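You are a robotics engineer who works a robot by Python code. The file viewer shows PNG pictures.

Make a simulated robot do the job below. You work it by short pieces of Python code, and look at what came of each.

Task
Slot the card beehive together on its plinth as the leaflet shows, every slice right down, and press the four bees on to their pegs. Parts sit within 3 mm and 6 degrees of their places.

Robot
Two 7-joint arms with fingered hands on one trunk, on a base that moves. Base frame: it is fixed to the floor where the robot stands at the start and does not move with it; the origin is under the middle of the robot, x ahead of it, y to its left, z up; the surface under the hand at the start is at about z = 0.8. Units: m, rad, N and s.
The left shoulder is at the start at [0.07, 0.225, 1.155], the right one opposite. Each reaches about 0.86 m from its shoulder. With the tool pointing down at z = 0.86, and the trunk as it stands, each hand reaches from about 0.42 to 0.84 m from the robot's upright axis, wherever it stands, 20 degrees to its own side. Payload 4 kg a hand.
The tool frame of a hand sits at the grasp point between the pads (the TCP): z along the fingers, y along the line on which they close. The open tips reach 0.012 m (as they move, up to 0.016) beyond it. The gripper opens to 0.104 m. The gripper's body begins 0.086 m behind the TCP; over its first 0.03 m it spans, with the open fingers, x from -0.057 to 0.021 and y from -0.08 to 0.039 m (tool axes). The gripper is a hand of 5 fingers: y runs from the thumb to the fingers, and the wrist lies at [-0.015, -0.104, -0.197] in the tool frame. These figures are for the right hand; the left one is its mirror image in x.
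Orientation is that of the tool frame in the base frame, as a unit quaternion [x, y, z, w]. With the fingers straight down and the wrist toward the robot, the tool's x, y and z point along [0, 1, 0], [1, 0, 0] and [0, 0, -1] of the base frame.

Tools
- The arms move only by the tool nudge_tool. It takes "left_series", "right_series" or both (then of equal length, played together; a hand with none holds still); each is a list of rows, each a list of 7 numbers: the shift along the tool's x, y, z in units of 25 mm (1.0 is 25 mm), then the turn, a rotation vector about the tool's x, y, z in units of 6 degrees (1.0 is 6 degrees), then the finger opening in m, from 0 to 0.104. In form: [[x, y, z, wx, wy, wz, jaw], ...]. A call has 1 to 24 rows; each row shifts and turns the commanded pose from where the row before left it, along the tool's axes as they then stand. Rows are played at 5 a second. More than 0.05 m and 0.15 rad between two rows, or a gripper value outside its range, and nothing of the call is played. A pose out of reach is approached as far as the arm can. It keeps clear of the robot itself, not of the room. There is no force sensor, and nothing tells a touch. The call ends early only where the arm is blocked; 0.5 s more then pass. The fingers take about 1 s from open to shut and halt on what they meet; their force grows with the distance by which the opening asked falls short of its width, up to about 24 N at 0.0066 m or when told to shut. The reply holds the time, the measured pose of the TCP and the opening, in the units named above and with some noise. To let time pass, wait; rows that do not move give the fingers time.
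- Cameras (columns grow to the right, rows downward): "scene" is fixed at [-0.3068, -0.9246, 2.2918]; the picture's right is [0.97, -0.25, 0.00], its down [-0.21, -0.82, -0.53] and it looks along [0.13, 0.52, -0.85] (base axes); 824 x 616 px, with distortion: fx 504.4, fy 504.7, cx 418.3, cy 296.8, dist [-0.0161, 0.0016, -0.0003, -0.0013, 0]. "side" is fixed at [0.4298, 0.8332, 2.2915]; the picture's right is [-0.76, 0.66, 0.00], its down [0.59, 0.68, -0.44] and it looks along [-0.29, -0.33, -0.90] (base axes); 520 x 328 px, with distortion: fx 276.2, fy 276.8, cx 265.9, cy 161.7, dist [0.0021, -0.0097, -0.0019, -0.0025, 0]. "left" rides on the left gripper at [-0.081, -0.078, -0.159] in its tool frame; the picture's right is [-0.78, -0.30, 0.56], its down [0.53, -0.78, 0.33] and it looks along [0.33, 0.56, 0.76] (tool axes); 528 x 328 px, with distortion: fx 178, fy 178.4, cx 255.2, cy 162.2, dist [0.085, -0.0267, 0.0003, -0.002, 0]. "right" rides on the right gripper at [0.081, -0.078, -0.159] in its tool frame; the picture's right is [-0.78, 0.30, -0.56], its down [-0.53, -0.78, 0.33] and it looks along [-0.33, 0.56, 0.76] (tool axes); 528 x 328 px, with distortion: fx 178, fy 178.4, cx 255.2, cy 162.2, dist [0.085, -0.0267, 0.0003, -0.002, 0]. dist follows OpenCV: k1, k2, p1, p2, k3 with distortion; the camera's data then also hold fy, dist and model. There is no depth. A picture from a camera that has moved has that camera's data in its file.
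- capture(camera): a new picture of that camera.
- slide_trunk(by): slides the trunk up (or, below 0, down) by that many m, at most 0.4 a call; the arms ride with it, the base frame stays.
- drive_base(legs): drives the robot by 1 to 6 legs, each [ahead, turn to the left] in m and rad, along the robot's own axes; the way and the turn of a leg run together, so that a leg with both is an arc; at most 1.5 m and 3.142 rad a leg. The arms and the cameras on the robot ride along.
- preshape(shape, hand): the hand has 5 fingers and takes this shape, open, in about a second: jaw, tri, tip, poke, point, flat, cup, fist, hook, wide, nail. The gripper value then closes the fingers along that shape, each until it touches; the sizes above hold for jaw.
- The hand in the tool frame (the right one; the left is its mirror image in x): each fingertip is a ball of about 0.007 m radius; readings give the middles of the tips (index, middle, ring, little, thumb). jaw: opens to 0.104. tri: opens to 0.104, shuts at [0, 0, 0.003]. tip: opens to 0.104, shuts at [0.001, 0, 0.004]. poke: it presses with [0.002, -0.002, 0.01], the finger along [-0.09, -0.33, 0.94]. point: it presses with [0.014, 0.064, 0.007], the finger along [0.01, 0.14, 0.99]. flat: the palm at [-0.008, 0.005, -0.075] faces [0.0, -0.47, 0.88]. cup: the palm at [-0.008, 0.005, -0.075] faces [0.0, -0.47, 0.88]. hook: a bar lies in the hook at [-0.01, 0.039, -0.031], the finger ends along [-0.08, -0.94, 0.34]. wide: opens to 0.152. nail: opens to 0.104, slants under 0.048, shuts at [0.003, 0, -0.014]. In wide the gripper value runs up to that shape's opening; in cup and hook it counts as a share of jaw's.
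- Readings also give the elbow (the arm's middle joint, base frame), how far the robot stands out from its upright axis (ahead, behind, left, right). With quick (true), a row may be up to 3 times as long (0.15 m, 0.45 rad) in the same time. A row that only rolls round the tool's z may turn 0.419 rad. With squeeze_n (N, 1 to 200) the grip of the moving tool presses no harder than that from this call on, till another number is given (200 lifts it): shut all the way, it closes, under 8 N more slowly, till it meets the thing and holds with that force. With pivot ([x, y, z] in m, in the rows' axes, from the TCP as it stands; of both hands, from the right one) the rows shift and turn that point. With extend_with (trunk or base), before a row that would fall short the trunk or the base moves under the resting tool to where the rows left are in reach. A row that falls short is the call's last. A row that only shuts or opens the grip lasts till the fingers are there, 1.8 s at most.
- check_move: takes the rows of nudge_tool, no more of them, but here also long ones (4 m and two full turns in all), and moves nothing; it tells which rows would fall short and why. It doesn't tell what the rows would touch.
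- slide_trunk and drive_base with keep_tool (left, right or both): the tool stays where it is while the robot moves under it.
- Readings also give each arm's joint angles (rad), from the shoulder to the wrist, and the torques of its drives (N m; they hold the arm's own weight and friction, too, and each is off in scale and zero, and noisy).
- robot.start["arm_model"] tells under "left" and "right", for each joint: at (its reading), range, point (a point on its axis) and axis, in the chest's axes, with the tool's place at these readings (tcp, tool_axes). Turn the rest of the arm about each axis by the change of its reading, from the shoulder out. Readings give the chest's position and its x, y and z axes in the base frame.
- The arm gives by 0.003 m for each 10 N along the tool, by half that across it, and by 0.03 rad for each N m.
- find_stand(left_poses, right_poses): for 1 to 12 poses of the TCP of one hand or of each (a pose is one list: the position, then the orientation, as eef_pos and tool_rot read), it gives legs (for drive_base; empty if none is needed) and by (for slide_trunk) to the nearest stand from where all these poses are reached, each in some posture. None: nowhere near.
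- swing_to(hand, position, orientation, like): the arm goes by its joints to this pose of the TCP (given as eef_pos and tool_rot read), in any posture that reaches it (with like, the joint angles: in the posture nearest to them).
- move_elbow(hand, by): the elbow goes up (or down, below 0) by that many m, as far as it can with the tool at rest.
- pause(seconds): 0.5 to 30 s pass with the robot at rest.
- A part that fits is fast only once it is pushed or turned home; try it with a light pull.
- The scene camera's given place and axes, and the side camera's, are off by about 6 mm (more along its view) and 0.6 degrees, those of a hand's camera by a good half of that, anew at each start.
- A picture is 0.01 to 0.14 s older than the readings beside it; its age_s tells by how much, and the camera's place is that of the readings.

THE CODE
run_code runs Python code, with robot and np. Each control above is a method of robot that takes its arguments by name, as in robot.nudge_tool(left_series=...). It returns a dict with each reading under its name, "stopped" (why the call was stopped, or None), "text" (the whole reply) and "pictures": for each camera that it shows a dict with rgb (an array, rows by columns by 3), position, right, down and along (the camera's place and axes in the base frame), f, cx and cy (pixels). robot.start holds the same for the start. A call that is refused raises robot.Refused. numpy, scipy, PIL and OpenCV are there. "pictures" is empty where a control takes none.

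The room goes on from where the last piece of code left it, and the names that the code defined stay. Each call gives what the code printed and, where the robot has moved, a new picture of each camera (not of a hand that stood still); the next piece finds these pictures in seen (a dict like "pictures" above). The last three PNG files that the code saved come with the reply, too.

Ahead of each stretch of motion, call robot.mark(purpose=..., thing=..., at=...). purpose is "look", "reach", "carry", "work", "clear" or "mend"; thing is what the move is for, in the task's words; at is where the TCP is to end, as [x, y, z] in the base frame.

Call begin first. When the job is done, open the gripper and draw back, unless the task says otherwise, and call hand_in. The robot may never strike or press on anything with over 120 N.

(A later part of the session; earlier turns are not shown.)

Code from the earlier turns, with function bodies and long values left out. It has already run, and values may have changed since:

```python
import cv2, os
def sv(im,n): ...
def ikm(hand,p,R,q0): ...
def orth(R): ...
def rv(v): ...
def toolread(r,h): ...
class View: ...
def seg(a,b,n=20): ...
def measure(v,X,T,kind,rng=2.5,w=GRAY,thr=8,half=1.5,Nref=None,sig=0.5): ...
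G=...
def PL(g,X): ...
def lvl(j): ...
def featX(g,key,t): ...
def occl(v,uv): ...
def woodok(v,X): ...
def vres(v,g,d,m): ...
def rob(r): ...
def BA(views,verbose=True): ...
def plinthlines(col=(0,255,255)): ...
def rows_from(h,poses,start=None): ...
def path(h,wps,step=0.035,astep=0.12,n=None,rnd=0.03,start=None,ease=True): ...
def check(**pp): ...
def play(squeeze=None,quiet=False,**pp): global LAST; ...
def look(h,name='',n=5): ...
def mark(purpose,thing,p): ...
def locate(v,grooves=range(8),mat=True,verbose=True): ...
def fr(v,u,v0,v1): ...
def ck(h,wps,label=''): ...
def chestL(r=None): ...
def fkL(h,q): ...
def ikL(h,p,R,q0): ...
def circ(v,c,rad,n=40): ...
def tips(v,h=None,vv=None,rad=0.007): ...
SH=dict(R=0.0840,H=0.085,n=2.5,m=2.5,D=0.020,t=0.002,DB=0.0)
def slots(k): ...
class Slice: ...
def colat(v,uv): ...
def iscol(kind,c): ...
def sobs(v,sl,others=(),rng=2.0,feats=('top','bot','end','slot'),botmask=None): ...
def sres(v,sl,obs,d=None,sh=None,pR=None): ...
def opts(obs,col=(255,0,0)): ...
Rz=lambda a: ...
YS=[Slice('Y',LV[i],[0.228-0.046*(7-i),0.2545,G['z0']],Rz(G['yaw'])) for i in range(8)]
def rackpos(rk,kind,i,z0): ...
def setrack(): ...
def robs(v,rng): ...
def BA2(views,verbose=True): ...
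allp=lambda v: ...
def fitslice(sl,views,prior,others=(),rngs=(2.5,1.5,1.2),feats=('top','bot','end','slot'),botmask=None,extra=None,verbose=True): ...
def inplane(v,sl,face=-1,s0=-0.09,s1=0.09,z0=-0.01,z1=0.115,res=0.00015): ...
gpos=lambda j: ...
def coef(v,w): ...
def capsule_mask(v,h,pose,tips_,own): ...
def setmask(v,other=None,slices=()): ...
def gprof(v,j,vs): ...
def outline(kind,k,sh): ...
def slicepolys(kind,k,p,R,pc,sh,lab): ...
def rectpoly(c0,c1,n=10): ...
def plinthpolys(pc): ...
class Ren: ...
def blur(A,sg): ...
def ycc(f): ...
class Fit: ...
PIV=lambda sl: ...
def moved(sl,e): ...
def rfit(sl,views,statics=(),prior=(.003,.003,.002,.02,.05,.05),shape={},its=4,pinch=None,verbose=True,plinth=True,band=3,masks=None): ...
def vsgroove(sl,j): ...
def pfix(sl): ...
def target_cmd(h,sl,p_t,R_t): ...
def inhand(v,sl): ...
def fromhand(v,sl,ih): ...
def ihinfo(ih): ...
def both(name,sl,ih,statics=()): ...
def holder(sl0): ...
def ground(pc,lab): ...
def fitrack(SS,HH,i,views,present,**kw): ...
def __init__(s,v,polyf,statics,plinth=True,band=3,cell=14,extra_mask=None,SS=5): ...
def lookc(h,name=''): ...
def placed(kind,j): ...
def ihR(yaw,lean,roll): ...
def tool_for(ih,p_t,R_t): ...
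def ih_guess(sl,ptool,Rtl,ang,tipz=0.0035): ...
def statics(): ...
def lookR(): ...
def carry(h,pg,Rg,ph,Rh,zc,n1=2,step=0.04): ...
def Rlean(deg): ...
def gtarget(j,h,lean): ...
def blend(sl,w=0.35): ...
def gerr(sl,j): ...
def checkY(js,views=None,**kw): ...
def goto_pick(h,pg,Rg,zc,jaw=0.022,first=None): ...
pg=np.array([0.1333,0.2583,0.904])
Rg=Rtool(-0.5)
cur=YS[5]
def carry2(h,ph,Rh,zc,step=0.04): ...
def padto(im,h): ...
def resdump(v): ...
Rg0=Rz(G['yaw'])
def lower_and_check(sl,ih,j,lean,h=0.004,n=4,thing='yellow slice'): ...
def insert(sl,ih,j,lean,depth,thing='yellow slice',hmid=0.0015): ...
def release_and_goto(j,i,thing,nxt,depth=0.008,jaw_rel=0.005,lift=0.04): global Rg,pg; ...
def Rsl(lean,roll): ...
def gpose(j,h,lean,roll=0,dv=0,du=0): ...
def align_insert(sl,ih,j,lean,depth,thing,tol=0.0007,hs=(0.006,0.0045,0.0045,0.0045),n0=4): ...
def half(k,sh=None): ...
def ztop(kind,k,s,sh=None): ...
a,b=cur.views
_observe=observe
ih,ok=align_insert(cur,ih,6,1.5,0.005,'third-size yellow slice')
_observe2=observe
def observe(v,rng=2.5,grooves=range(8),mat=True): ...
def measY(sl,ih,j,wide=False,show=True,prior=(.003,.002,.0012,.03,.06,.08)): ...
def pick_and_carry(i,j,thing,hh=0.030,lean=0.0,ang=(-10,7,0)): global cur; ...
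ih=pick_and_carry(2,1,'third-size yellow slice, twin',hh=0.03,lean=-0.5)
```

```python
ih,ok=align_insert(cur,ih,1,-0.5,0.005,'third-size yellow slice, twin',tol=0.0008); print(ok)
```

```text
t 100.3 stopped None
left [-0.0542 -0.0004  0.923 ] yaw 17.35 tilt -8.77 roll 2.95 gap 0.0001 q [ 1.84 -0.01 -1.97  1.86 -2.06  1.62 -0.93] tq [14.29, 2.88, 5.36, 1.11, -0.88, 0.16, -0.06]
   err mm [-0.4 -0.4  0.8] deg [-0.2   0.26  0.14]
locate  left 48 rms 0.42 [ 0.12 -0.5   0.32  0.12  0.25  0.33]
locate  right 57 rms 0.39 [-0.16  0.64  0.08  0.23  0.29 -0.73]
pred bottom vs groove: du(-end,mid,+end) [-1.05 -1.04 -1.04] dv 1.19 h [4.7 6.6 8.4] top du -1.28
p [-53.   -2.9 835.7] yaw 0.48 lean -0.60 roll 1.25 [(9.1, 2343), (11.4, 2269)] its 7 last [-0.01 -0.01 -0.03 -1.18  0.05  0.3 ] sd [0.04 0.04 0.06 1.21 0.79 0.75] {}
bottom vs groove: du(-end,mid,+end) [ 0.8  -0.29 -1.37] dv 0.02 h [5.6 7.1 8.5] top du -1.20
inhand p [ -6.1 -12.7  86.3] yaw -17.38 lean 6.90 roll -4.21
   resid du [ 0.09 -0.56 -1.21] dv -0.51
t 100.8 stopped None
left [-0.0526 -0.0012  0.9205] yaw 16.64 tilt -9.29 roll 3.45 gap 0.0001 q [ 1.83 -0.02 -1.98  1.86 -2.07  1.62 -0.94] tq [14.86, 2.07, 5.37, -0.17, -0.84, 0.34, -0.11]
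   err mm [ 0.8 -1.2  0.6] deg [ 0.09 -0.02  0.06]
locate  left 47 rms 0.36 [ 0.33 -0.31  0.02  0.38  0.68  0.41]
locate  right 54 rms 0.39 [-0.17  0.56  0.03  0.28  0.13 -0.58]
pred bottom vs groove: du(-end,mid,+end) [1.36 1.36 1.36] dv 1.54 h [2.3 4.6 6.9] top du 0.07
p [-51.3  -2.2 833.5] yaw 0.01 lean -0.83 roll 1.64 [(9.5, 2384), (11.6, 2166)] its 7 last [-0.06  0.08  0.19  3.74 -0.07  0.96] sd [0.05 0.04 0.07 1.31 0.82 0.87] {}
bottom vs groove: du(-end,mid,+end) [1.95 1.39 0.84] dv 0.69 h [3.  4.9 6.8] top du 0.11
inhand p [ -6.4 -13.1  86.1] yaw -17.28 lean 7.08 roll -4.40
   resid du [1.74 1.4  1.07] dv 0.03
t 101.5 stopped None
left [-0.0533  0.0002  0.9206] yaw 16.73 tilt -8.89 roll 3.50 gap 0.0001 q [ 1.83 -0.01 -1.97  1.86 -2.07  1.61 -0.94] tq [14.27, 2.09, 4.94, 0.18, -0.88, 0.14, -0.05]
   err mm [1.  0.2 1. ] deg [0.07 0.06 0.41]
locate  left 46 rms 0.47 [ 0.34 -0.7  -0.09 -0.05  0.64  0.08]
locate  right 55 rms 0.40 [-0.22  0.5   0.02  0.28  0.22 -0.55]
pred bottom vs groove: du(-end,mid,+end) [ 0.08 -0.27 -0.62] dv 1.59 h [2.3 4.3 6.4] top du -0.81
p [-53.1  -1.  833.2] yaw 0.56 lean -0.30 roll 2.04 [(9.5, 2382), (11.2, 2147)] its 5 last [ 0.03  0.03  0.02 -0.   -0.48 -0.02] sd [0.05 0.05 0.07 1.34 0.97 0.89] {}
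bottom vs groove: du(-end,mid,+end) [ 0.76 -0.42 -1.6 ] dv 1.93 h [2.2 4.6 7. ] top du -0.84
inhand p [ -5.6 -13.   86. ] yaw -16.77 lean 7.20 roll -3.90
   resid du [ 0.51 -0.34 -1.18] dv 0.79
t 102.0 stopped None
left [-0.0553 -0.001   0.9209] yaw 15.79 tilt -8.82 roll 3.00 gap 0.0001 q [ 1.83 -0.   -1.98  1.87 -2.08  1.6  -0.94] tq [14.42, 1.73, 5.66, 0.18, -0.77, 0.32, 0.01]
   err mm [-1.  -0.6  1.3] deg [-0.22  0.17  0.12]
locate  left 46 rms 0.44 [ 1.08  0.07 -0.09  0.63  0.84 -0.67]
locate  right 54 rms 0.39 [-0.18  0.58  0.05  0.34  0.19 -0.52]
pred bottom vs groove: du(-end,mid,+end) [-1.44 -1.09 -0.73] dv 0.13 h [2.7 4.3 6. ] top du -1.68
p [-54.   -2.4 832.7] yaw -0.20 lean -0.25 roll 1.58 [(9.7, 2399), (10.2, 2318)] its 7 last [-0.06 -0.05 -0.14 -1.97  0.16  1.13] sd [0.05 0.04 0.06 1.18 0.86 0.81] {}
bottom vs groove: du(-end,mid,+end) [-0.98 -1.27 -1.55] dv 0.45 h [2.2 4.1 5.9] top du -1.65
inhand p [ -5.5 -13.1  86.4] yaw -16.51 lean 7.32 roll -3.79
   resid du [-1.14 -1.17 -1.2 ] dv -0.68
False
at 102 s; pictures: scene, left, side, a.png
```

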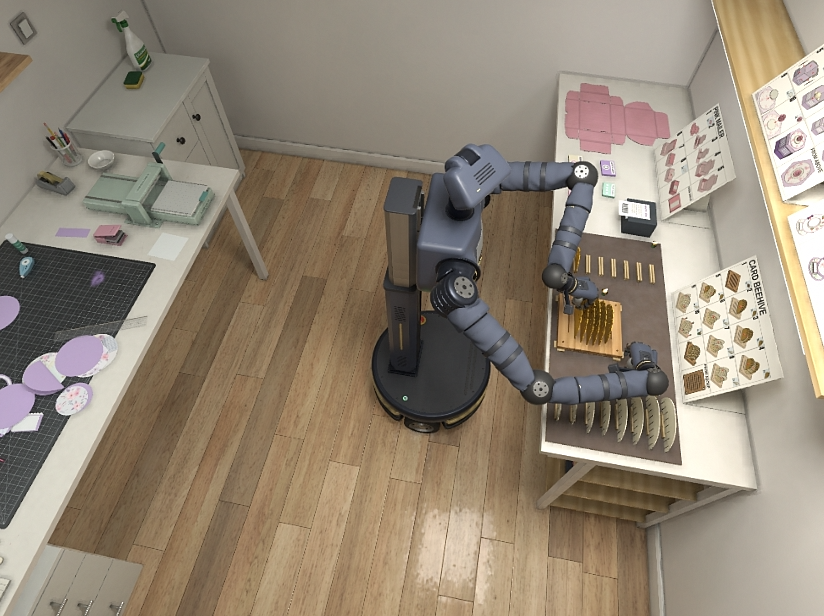

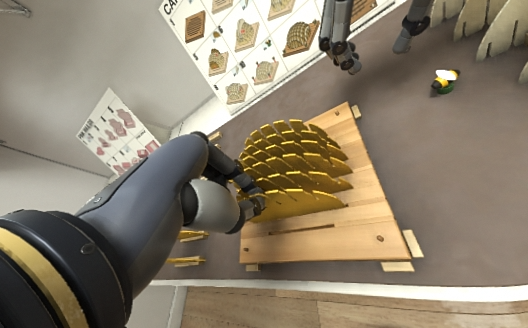

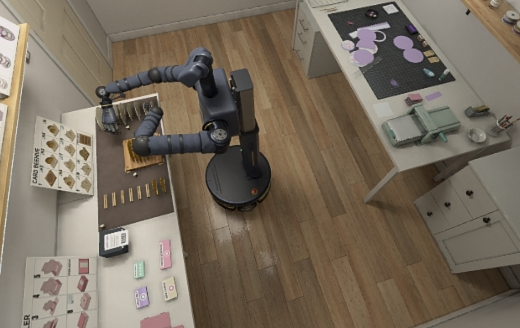

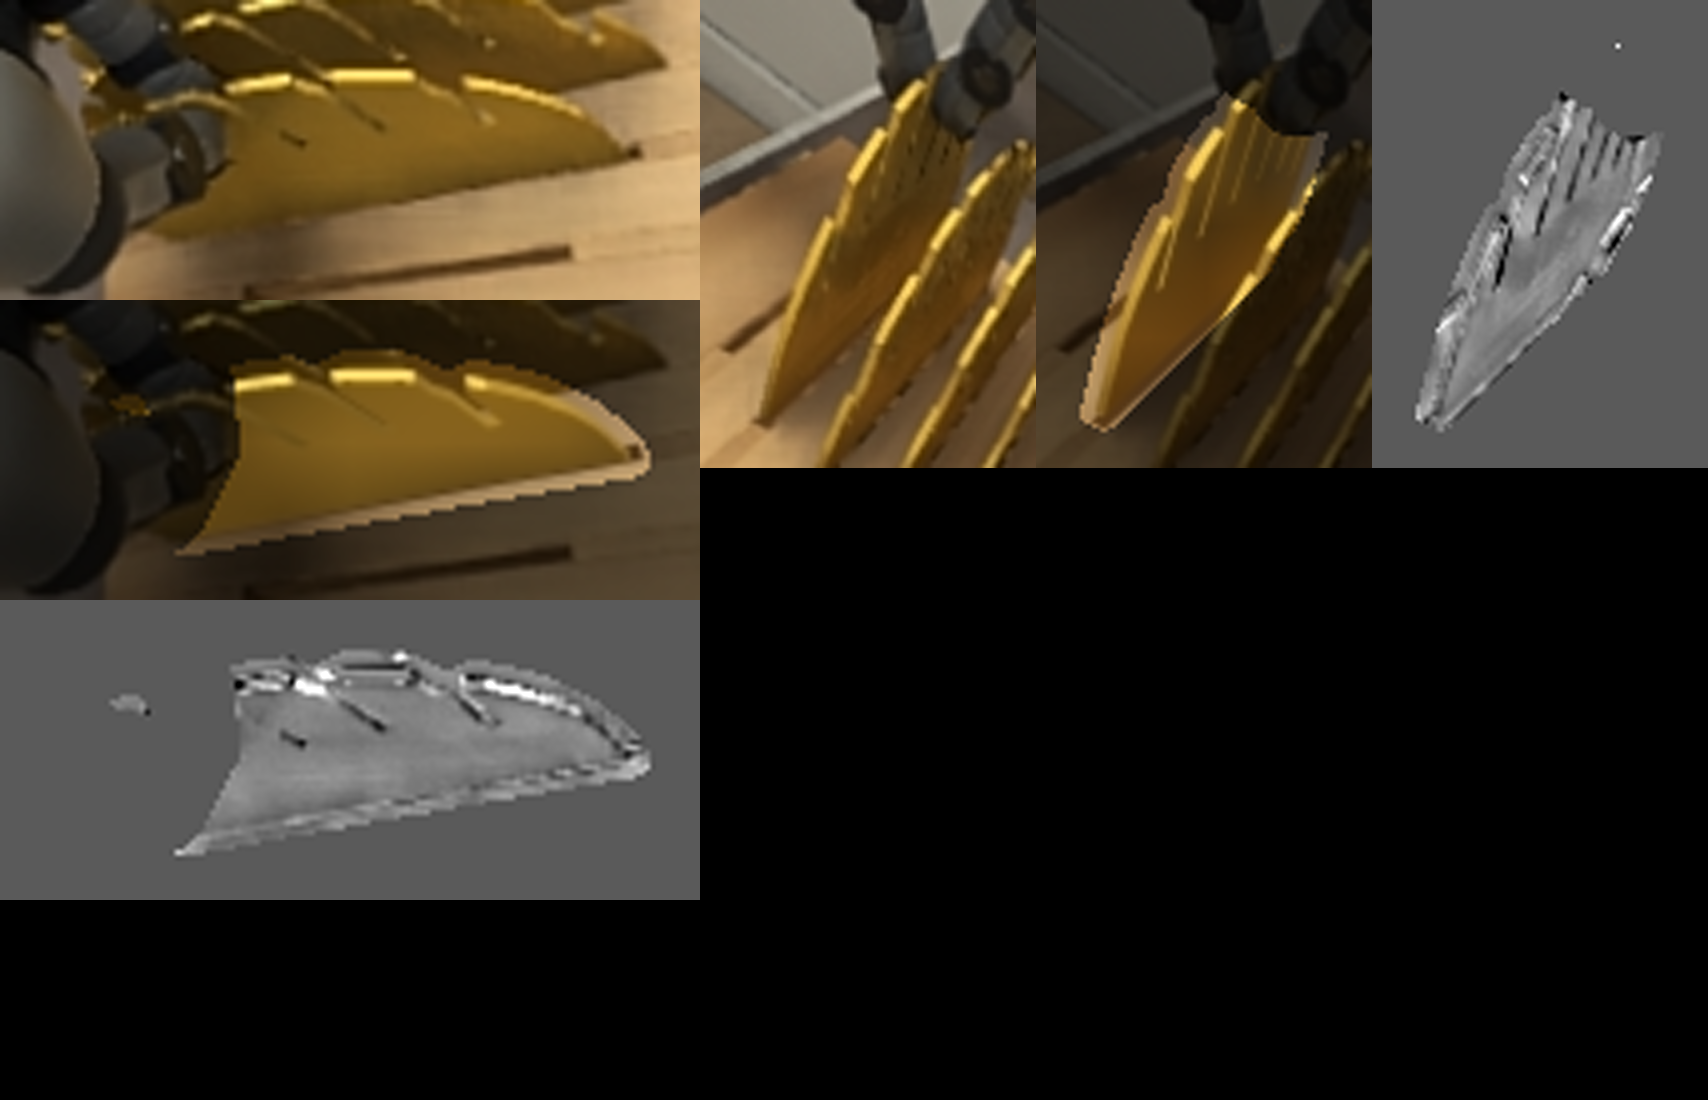

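```python
def enter(sl,ih,j,lean,depth,thing,P,gain=0.65):
    roll=np.degrees(0.002/half(sl.k)); dv=0.001
    s2=Slice(sl.kind,sl.k,sl.p.copy(),sl.R.copy()); off=(sl.p-P[0])*[1,1,0]; s2.p=sl.p-(1-gain)*off
    Ts=[target_cmd('left',s2,*q) for q in(gpose(j,0.0028,lean,roll,dv),gpose(j,-0.0012,lean,roll,dv),gpose(j,-0.0013,lean,roll,-0.0004),gpose(j,-0.0015,lean,roll,-0.0004),gpose(j,-depth,lean,roll*0.3,-0.0002))]
    mark('work',thing,Ts[-1][0]); r=play(left=Ts); print(np.array(r['left_fingertips'])[[0,4]])
    return measY(sl,ih,j)
def align_insert(sl,ih,j,lean,depth,thing,tol=0.0013,hs=(0.006,0.0045,0.0045),n0=4):
    roll=np.degrees(0.002/half(sl.k)); dv=0.001
    for k,h in enumerate(hs):
        P=gpose(j,h,lean,roll,dv); T=target_cmd('left',sl,*P); mark('carry',thing,T[0])
        play(left=path('left',[T],n=n0 if k==0 else 1))
        ih=measY(sl,ih,j); ih=blend(sl,0.3); E=gerr(sl,j); E[:,0]-=((P[0]-gpos(j))@Rg0)[0]; print('   resid du',np.round(E[:,0]*1e3,2),'dv %.2f'%((E[1,1]-dv)*1e3))
        if np.abs(E[:,0]).max()<tol*1.2 and abs(E[1,1]-dv)<0.0015: return enter(sl,ih,j,lean,depth,thing,P),True
    return ih,False
ih=enter(cur,ih,1,-0.5,0.005,'third-size yellow slice, twin',gpose(1,0.0045,-0.5,1.7,0.001))
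```

```text
t 103.5 stopped None
left [-0.0532  0.0002  0.9112] yaw 15.86 tilt -8.71 roll 2.17 gap 0.0001 q [ 1.82  0.   -1.99  1.88 -2.11  1.58 -0.92] tq [14.22, 1.32, 5.23, 0.09, -0.84, 0.27, -0.01]
   err mm [ 0.5 -0.1  0.9] deg [-0.04  0.24  0.08]
[[-0.0052  0.0025  0.0039]
 [-0.0019 -0.0079  0.0015]]
locate  left 52 rms 0.36 [ 0.14 -0.24  0.02  0.06  0.7   0.61]
locate  right 56 rms 0.40 [-0.2   0.57  0.05  0.18  0.1  -0.73]
pred bottom vs groove: du(-end,mid,+end) [-0.04 -0.12 -0.2 ] dv 0.19 h [-5.8 -5.  -4.2] top du -0.84
p [-53.1  -3.7 823.9] yaw -0.41 lean -0.37 roll 0.09 [(10.1, 2300), (11.9, 2018)] its 7 last [ 0.01 -0.07 -0.13 -3.54  0.64 -0.39] sd [0.05 0.04 0.06 1.17 0.89 0.8 ] {}
bottom vs groove: du(-end,mid,+end) [-0.33 -0.37 -0.42] dv -0.83 h [-4.9 -4.7 -4.6] top du -0.95
inhand p [ -6.5 -13.6  85.9] yaw -16.76 lean 7.34 roll -4.47
at 104 s; pictures: scene, left, side, a.png
```

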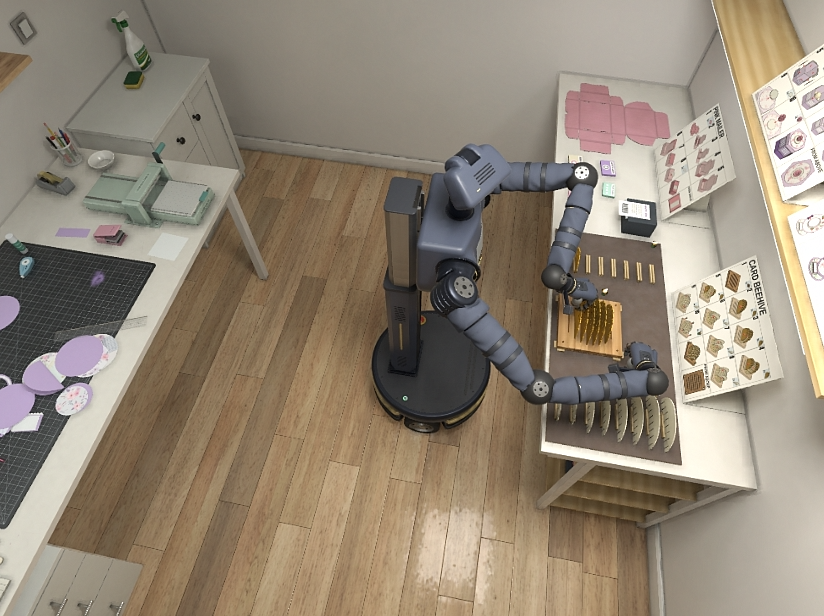

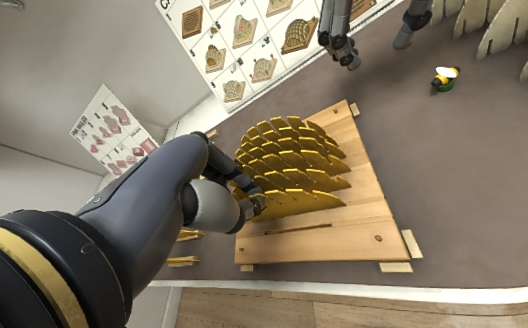

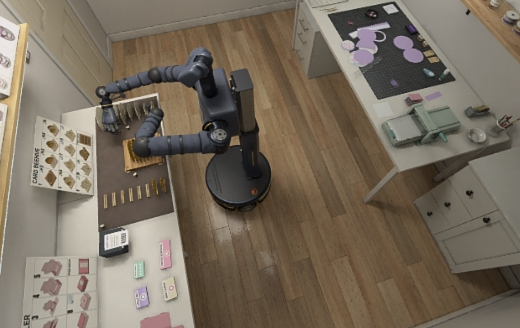

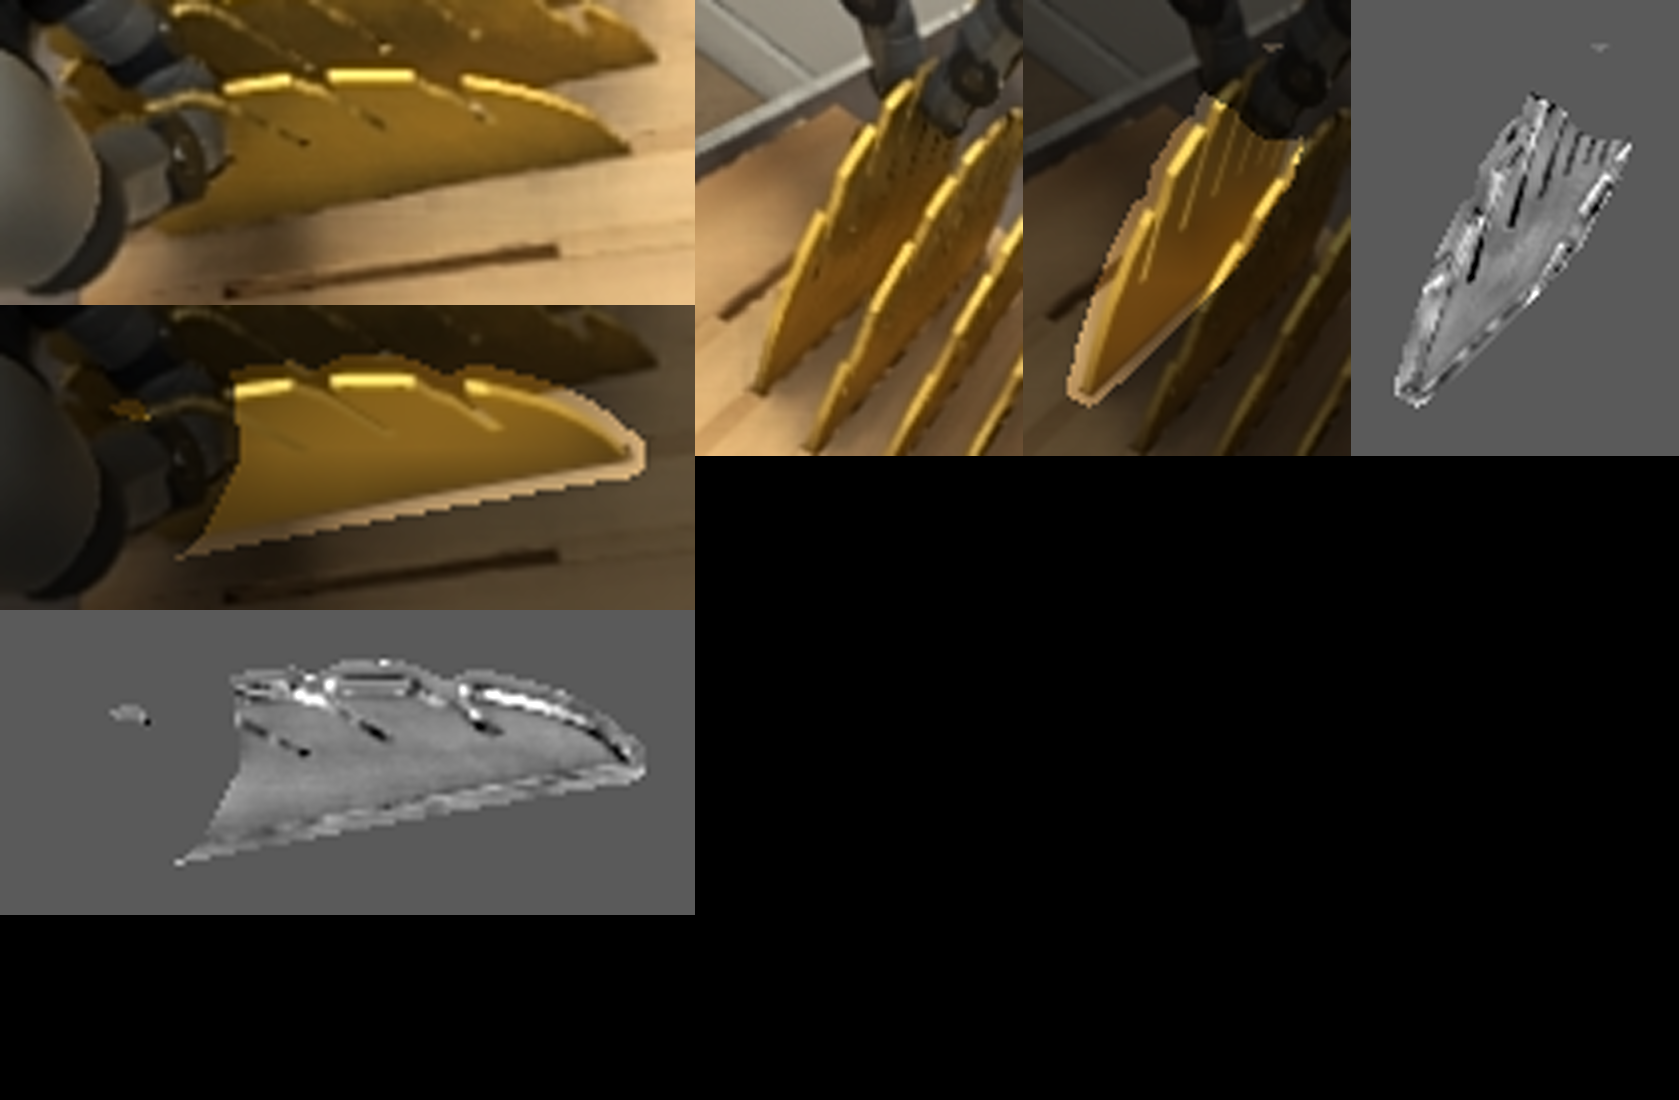

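```python
import inspect
release_and_goto(1,1,'third-size yellow slice, twin','smallest yellow slice',depth=0.0065)
```

```text
t 108.1 stopped None
left [-0.0495  0.2581  0.8768] yaw -0.40 tilt 0.22 roll -0.13 gap 0.0224 q [ 1.85  1.   -2.19  2.22 -2.4   1.03 -1.62] tq [11.91, -1.26, 6.11, 2.53, -0.83, -0.29, -0.09]
   err mm [-1.2 -0.6  1.1] deg [-0.13  0.22  0.1 ]
tool [-0.0488  0.2584  0.8761]
p [-47.7 256.8 809.9] yaw -0.33 lean -0.99 roll -0.08 [(20.5, 1539)] its 7 last [ 0.03  0.07 -0.12  1.21  1.48 -0.68] sd [0.09 0.08 0.18 1.52 2.09 1.4 ] {}
   top [-0.0489  0.2569  0.88  ]
p [-93.5 256.9 810.7] yaw -0.54 lean -0.98 roll -0.07 [(12.6, 1639)] its 9 last [ 0.    0.01 -0.06 -0.64  0.29  0.23] sd [0.05 0.08 0.17 1.44 1.12 0.96] {}
   top [-0.0947  0.257   0.8809]
locate  right 65 rms 0.38 [-0.15  0.53  0.11  0.02  0.08 -0.65]
p [-54.4  -1.4 814.2] yaw -0.19 lean 1.01 roll 0.89 [(11.8, 2011)] its 7 last [-0.06  0.24 -0.1  -0.03  0.82 -0.53] sd [0.05 0.11 0.1  1.67 1.24 0.82] {}
bottom vs groove: du(-end,mid,+end) [-1.42 -1.7  -1.98] dv 1.43 h [-15.4 -14.4 -13.4] top du -0.10
at 108 s; pictures: scene, left, side, a.png
```

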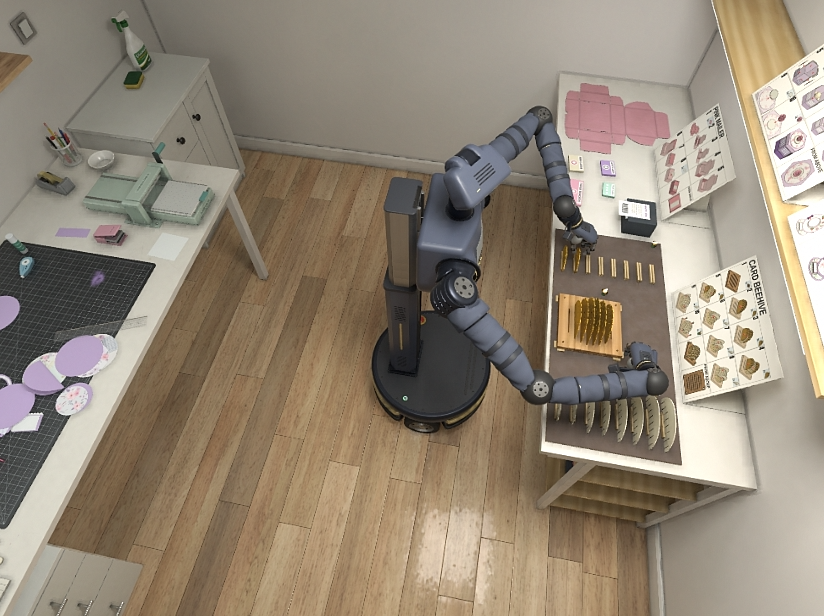

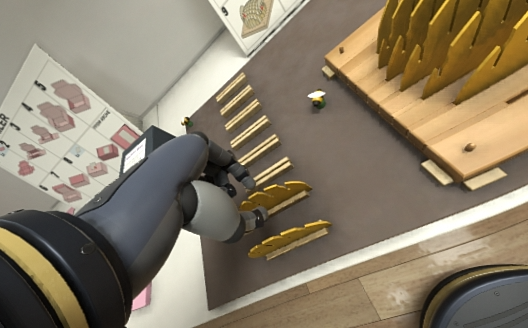

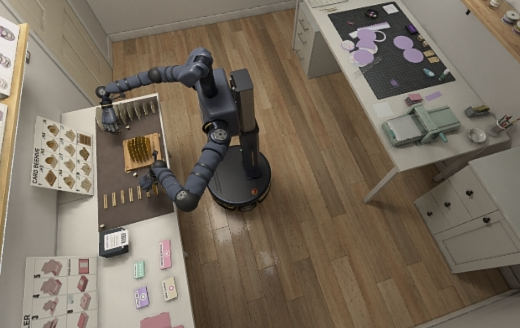

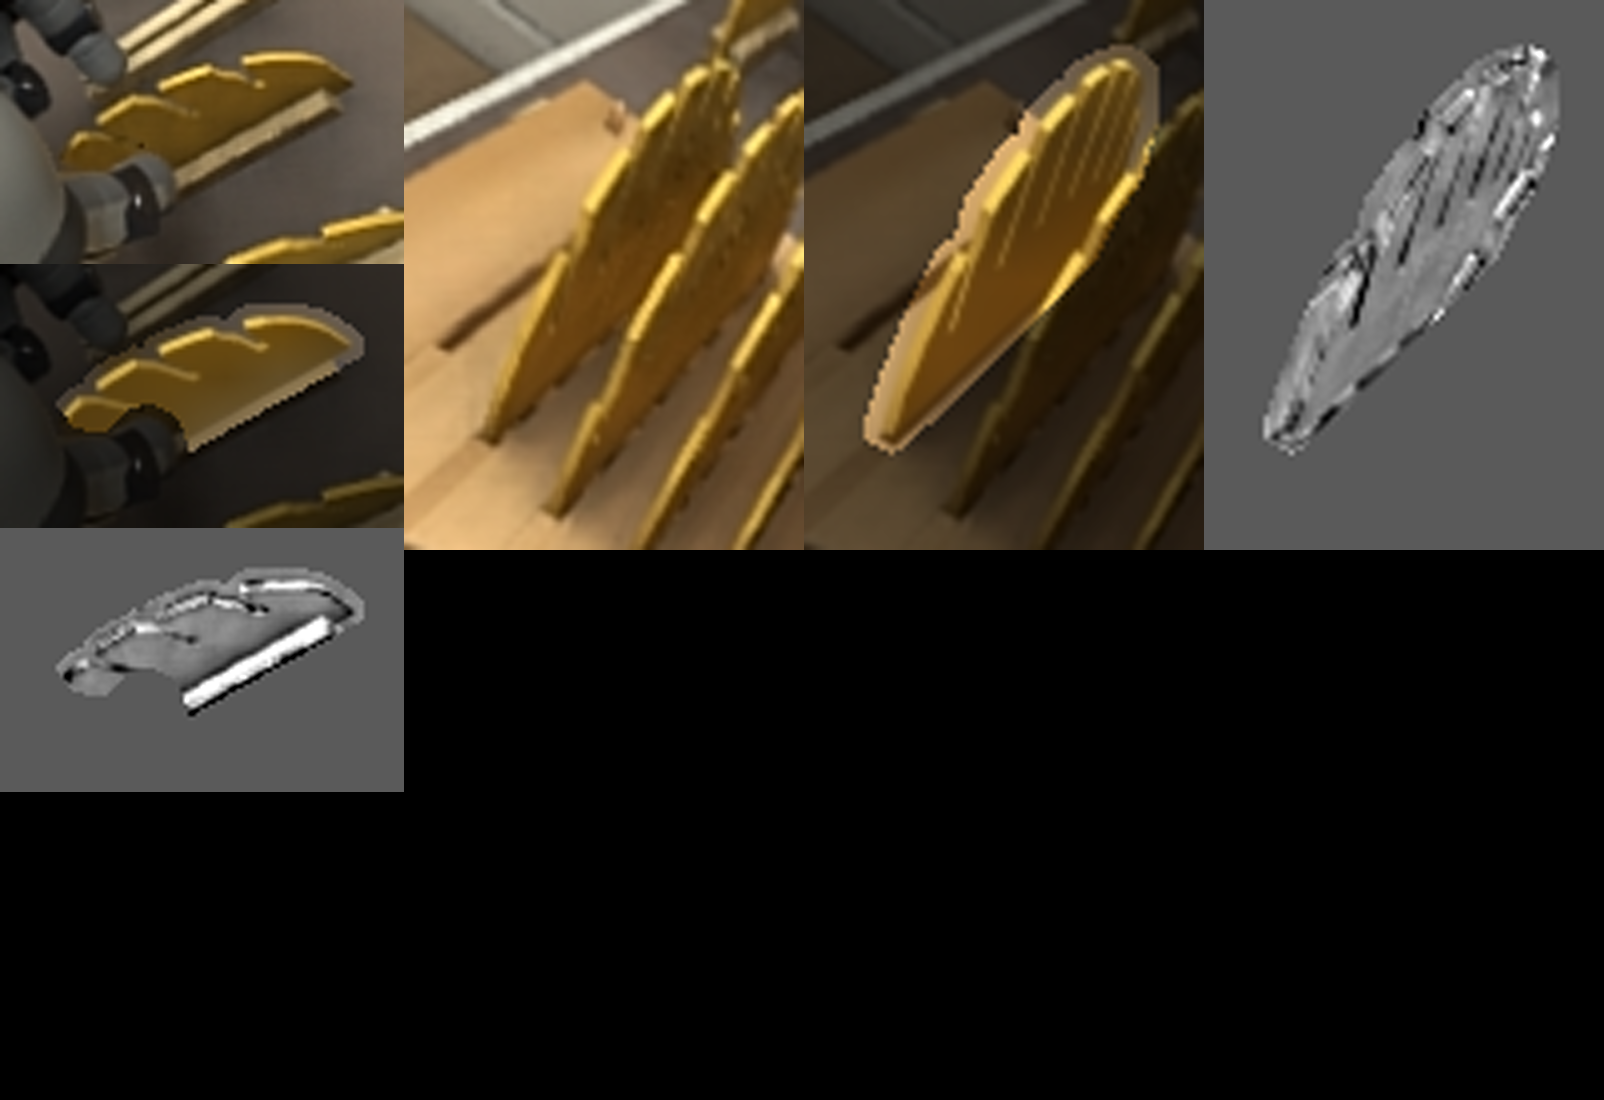

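```python
ih=pick_and_carry(1,7,'smallest yellow slice',hh=0.03,lean=4.0,ang=(-10,7,0))
```

```text
[[-0.0013  0.0054  0.0034]
 [ 0.0006 -0.006   0.0024]]
t 113.3 stopped None
left [ 0.0734 -0.0025  0.9246] yaw 9.38 tilt -2.63 roll -0.73 gap 0.0001 q [ 1.8   0.08 -1.99  1.47 -2.03  1.22 -1.41] tq [16.46, 2.05, 5.04, -0.21, -0.9, -0.24, -0.02]
   err mm [ 0.8 -0.5  0.3] deg [-0.26  0.29 -0.2 ]
[[-0.0013  0.0054  0.0034]
 [ 0.0006 -0.006   0.0024]]
locate  left 40 rms 0.33 [ 0.25  0.23  0.35  0.11 -0.73 -0.34]
locate  right 56 rms 0.39 [-0.1   0.55 -0.01 -0.08  0.17 -0.4 ]
pred bottom vs groove: du(-end,mid,+end) [0.21 0.35 0.48] dv -1.01 h [30.7 30.5 30.4] top du 5.54
p [ 70.5  -4.2 856.5] yaw 2.87 lean 3.40 roll -1.25 [(9.2, 1486), (9.2, 1041)] its 4 last [ 0.01 -0.01 -0.02 -0.52  0.54 -0.26] sd [0.06 0.09 0.13 1.96 1.19 1.26] {}
bottom vs groove: du(-end,mid,+end) [5.89 3.19 0.49] dv -0.37 h [28.9 27.9 26.9] top du 7.25
inhand p [-0.2 -6.  68.1] yaw -6.50 lean 6.13 roll -0.92
at 113 s; pictures: scene, left, side, a.png
```

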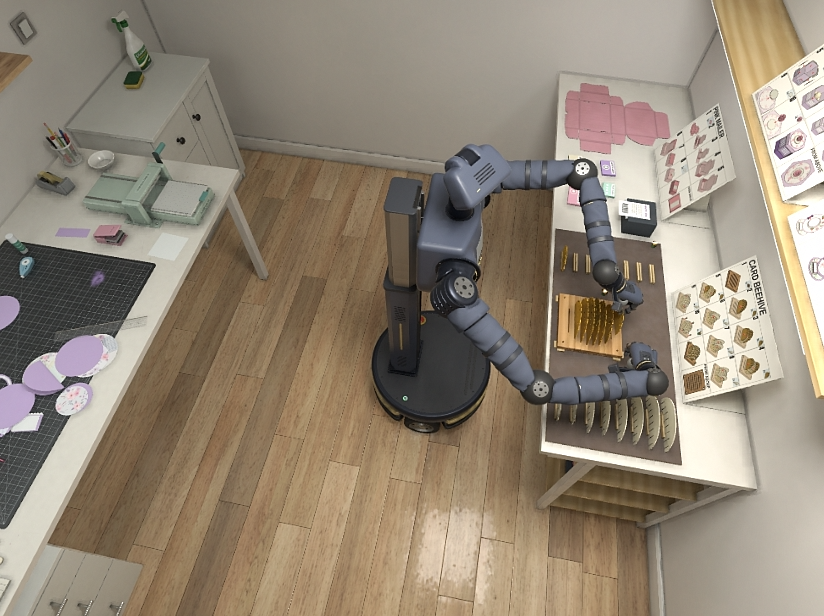

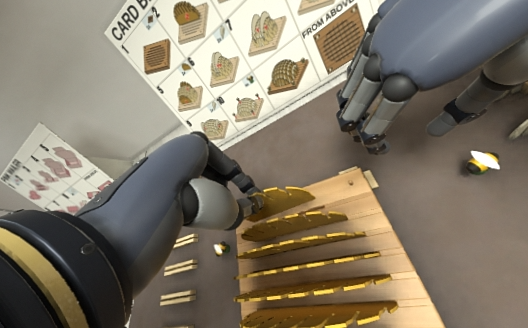

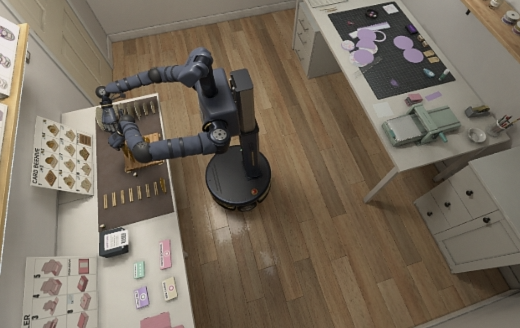

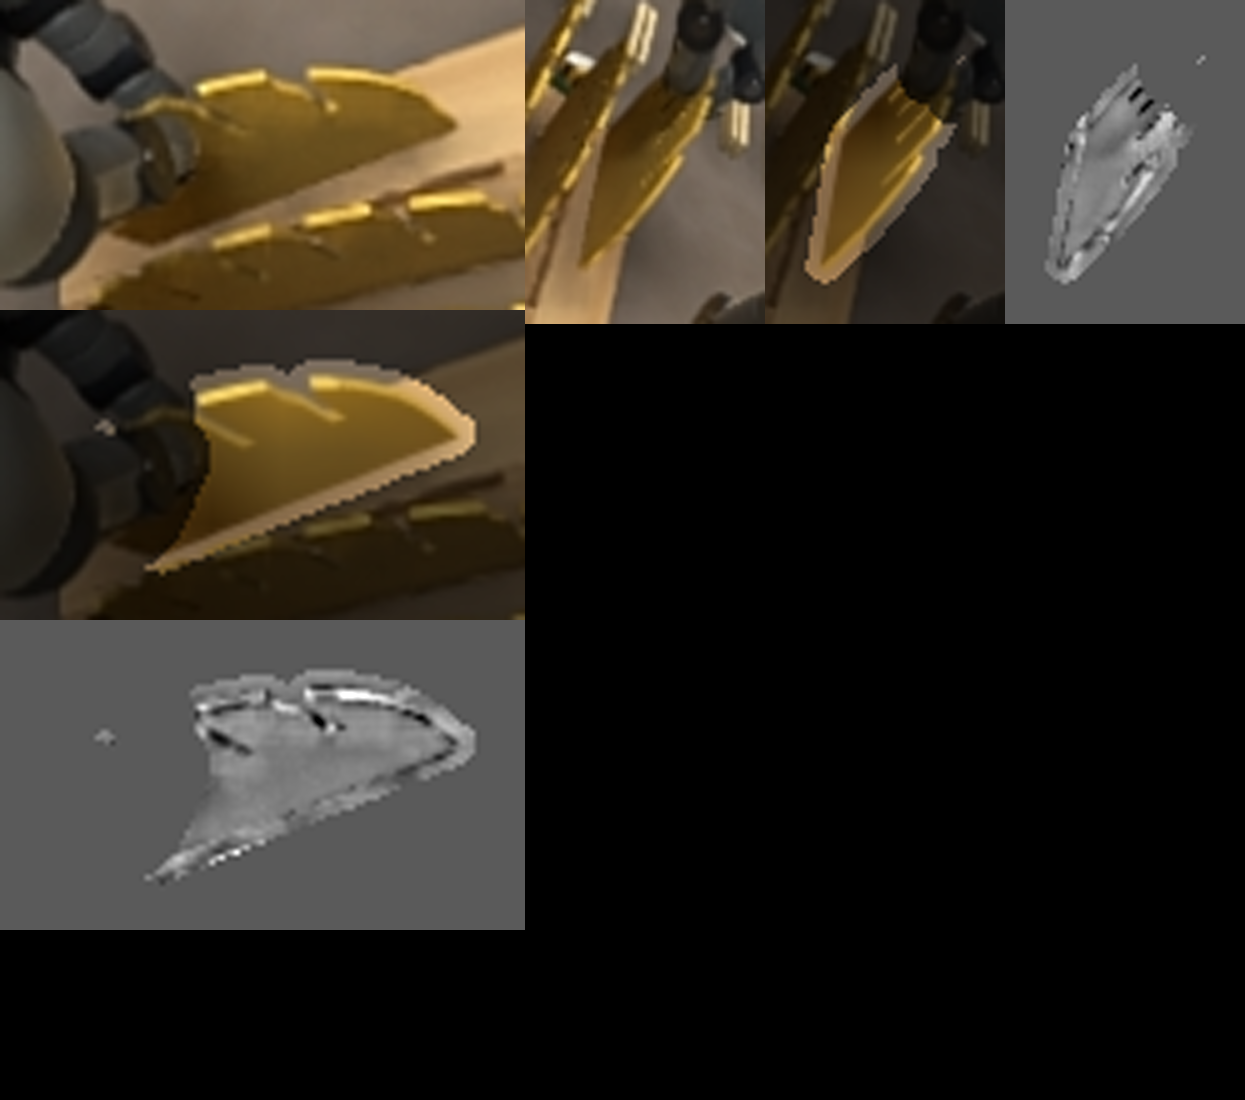

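```python
print(SH); print([ (half(k),float(ztop('Y',k,0))) for k in range(4)])
import dis
print([n for n in dir(cur) if not n.startswith('__')])
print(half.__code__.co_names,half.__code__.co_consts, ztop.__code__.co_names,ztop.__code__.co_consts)
a,b=cur.views
im=[]
for v,box in((a,None),(b,None)):
    P=v.P(cur.lines(face=0,sl=False)[0][0]); x0,y0=(P.min(0)-25).astype(int); x1,y1=(P.max(0)+25).astype(int)
    c=v.rgb[max(y0,0):y1,max(x0,0):x1]; im.append(cv2.resize(c,None,fx=6,fy=6,interpolation=cv2.INTER_CUBIC))
sv(np.hstack([padto(i,900) for i in im]),'a.png')
sv(cv2.resize(a.rgb[0:150,90:400],None,fx=5,fy=5,interpolation=cv2.INTER_CUBIC),'b.png')
```

```text
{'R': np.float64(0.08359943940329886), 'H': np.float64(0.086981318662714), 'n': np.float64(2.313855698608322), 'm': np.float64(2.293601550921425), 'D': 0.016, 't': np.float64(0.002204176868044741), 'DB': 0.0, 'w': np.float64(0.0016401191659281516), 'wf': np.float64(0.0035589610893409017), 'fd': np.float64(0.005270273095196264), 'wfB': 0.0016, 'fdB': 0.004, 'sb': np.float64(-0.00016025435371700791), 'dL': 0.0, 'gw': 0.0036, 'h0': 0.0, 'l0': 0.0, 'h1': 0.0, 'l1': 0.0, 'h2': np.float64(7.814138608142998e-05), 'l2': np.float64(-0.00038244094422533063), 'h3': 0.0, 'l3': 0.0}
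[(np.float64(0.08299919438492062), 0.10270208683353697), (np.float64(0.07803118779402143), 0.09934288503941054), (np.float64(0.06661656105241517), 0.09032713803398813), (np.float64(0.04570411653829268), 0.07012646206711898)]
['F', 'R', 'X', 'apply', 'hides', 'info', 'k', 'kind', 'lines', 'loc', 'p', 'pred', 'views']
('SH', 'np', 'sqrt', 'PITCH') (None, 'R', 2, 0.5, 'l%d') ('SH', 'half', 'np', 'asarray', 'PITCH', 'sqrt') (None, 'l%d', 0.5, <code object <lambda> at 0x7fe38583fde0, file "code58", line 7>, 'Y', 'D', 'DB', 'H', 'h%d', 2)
at 113 s; pictures: a.png, b.png
```

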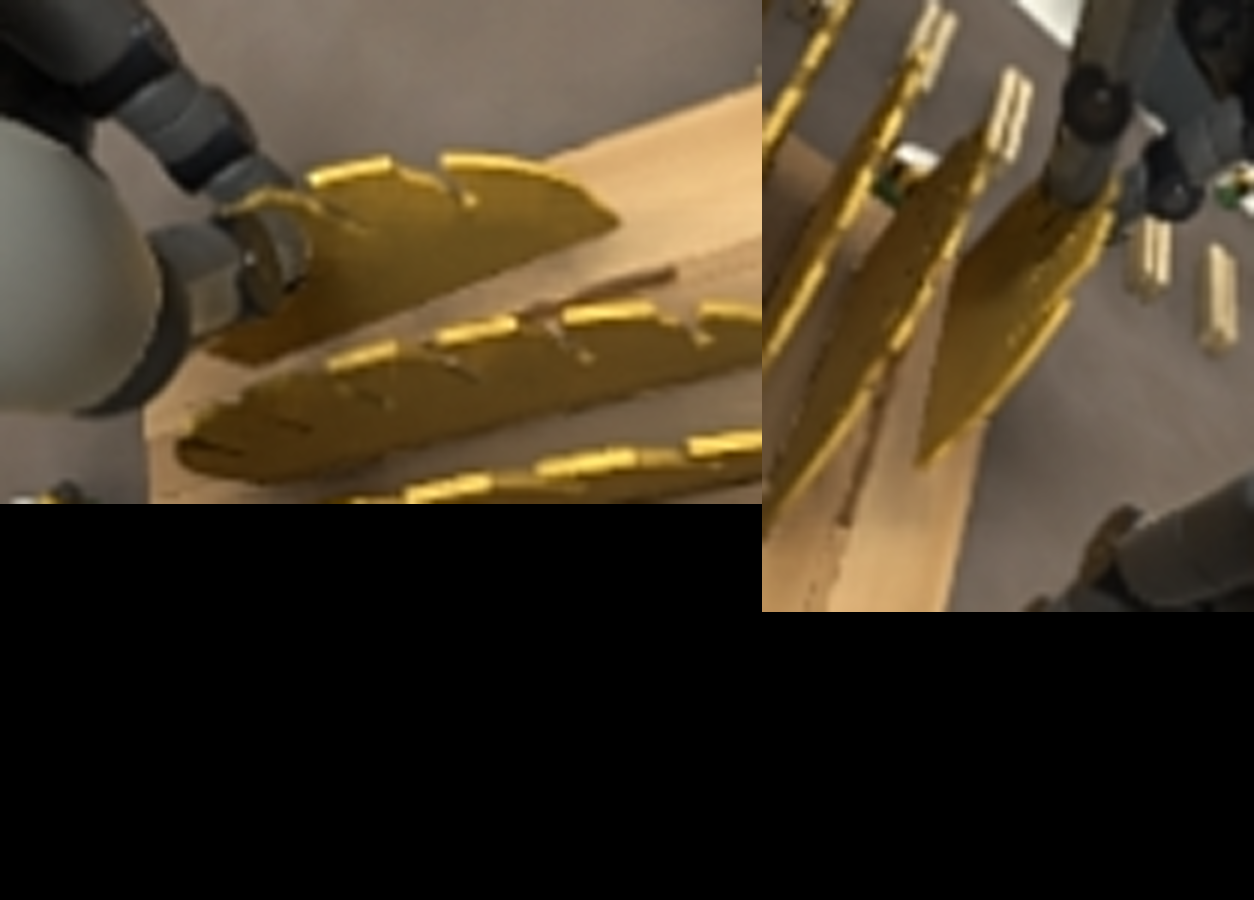

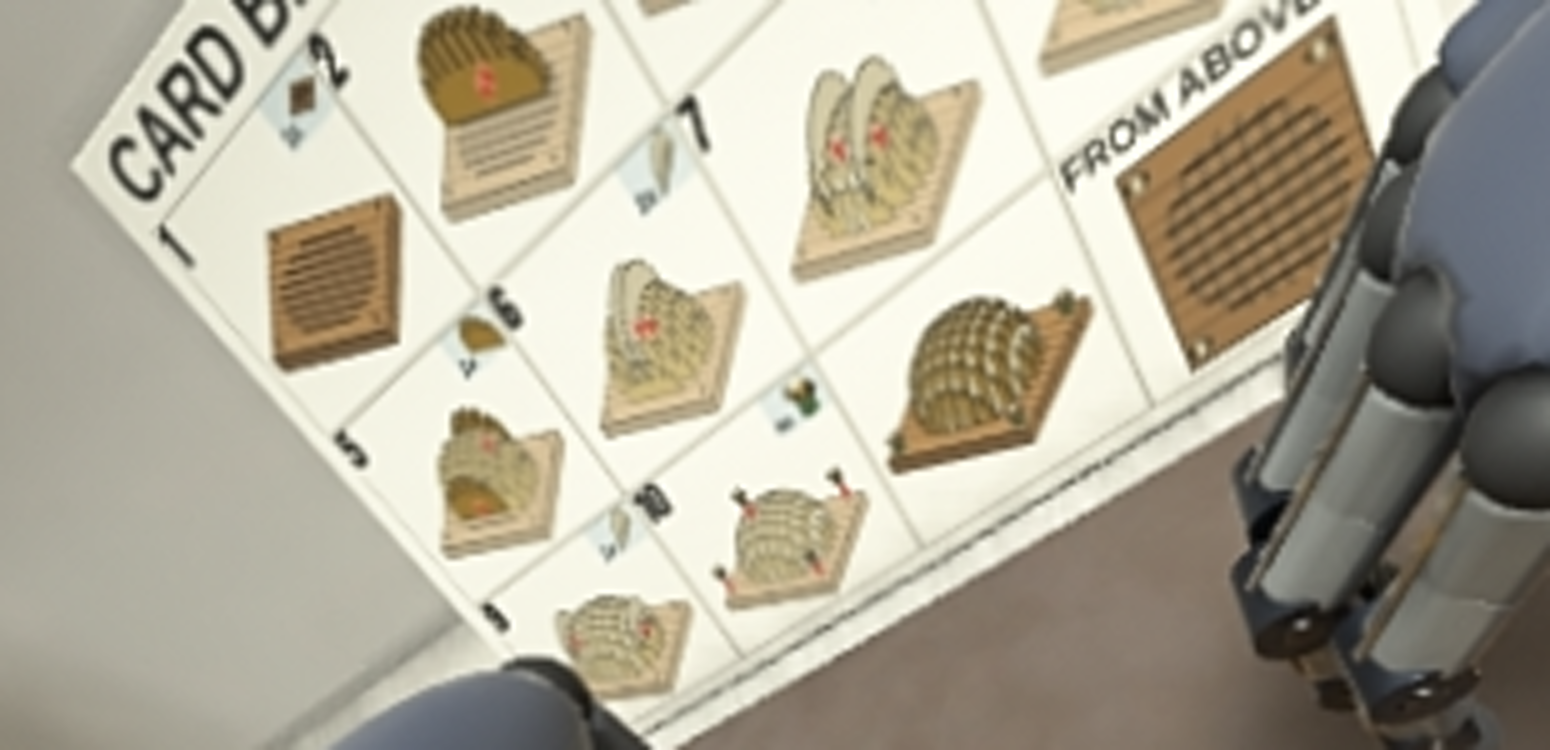

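```python
a,b=cur.views
for v in(a,b): setmask(v,slices=[cur]+statics())
F=rfit(cur,[a,b],statics(),prior=(.003,.002,.003,.03,.06,.08),its=8,ref=cur.pred,shape={'h3':.002,'l3':.002}); vsgroove(cur,7); ih=inhand(a,cur); print(ihinfo(ih))
sv(np.hstack([padto(F[0].show(5),1100),padto(F[1].show(4),1100)]),'a.png')
```

```text
p [ 70.5  -3.4 856.4] yaw 2.61 lean 3.55 roll -0.63 [(8.7, 1496), (9.1, 1060)] its 8 last [-0.05 -0.05  0.23  1.5   1.05 -0.73] sd [0.06 0.08 0.15 2.14 1.52 1.29] {'h3': '-0.33+-0.14', 'l3': '1.17+-0.08'}
bottom vs groove: du(-end,mid,+end) [5.71 3.18 0.64] dv 0.45 h [28.3 27.8 27.3] top du 7.45
inhand p [ 0.6 -5.9 68.2] yaw -6.75 lean 6.29 roll -0.31
at 113 s; pictures: a.png
```

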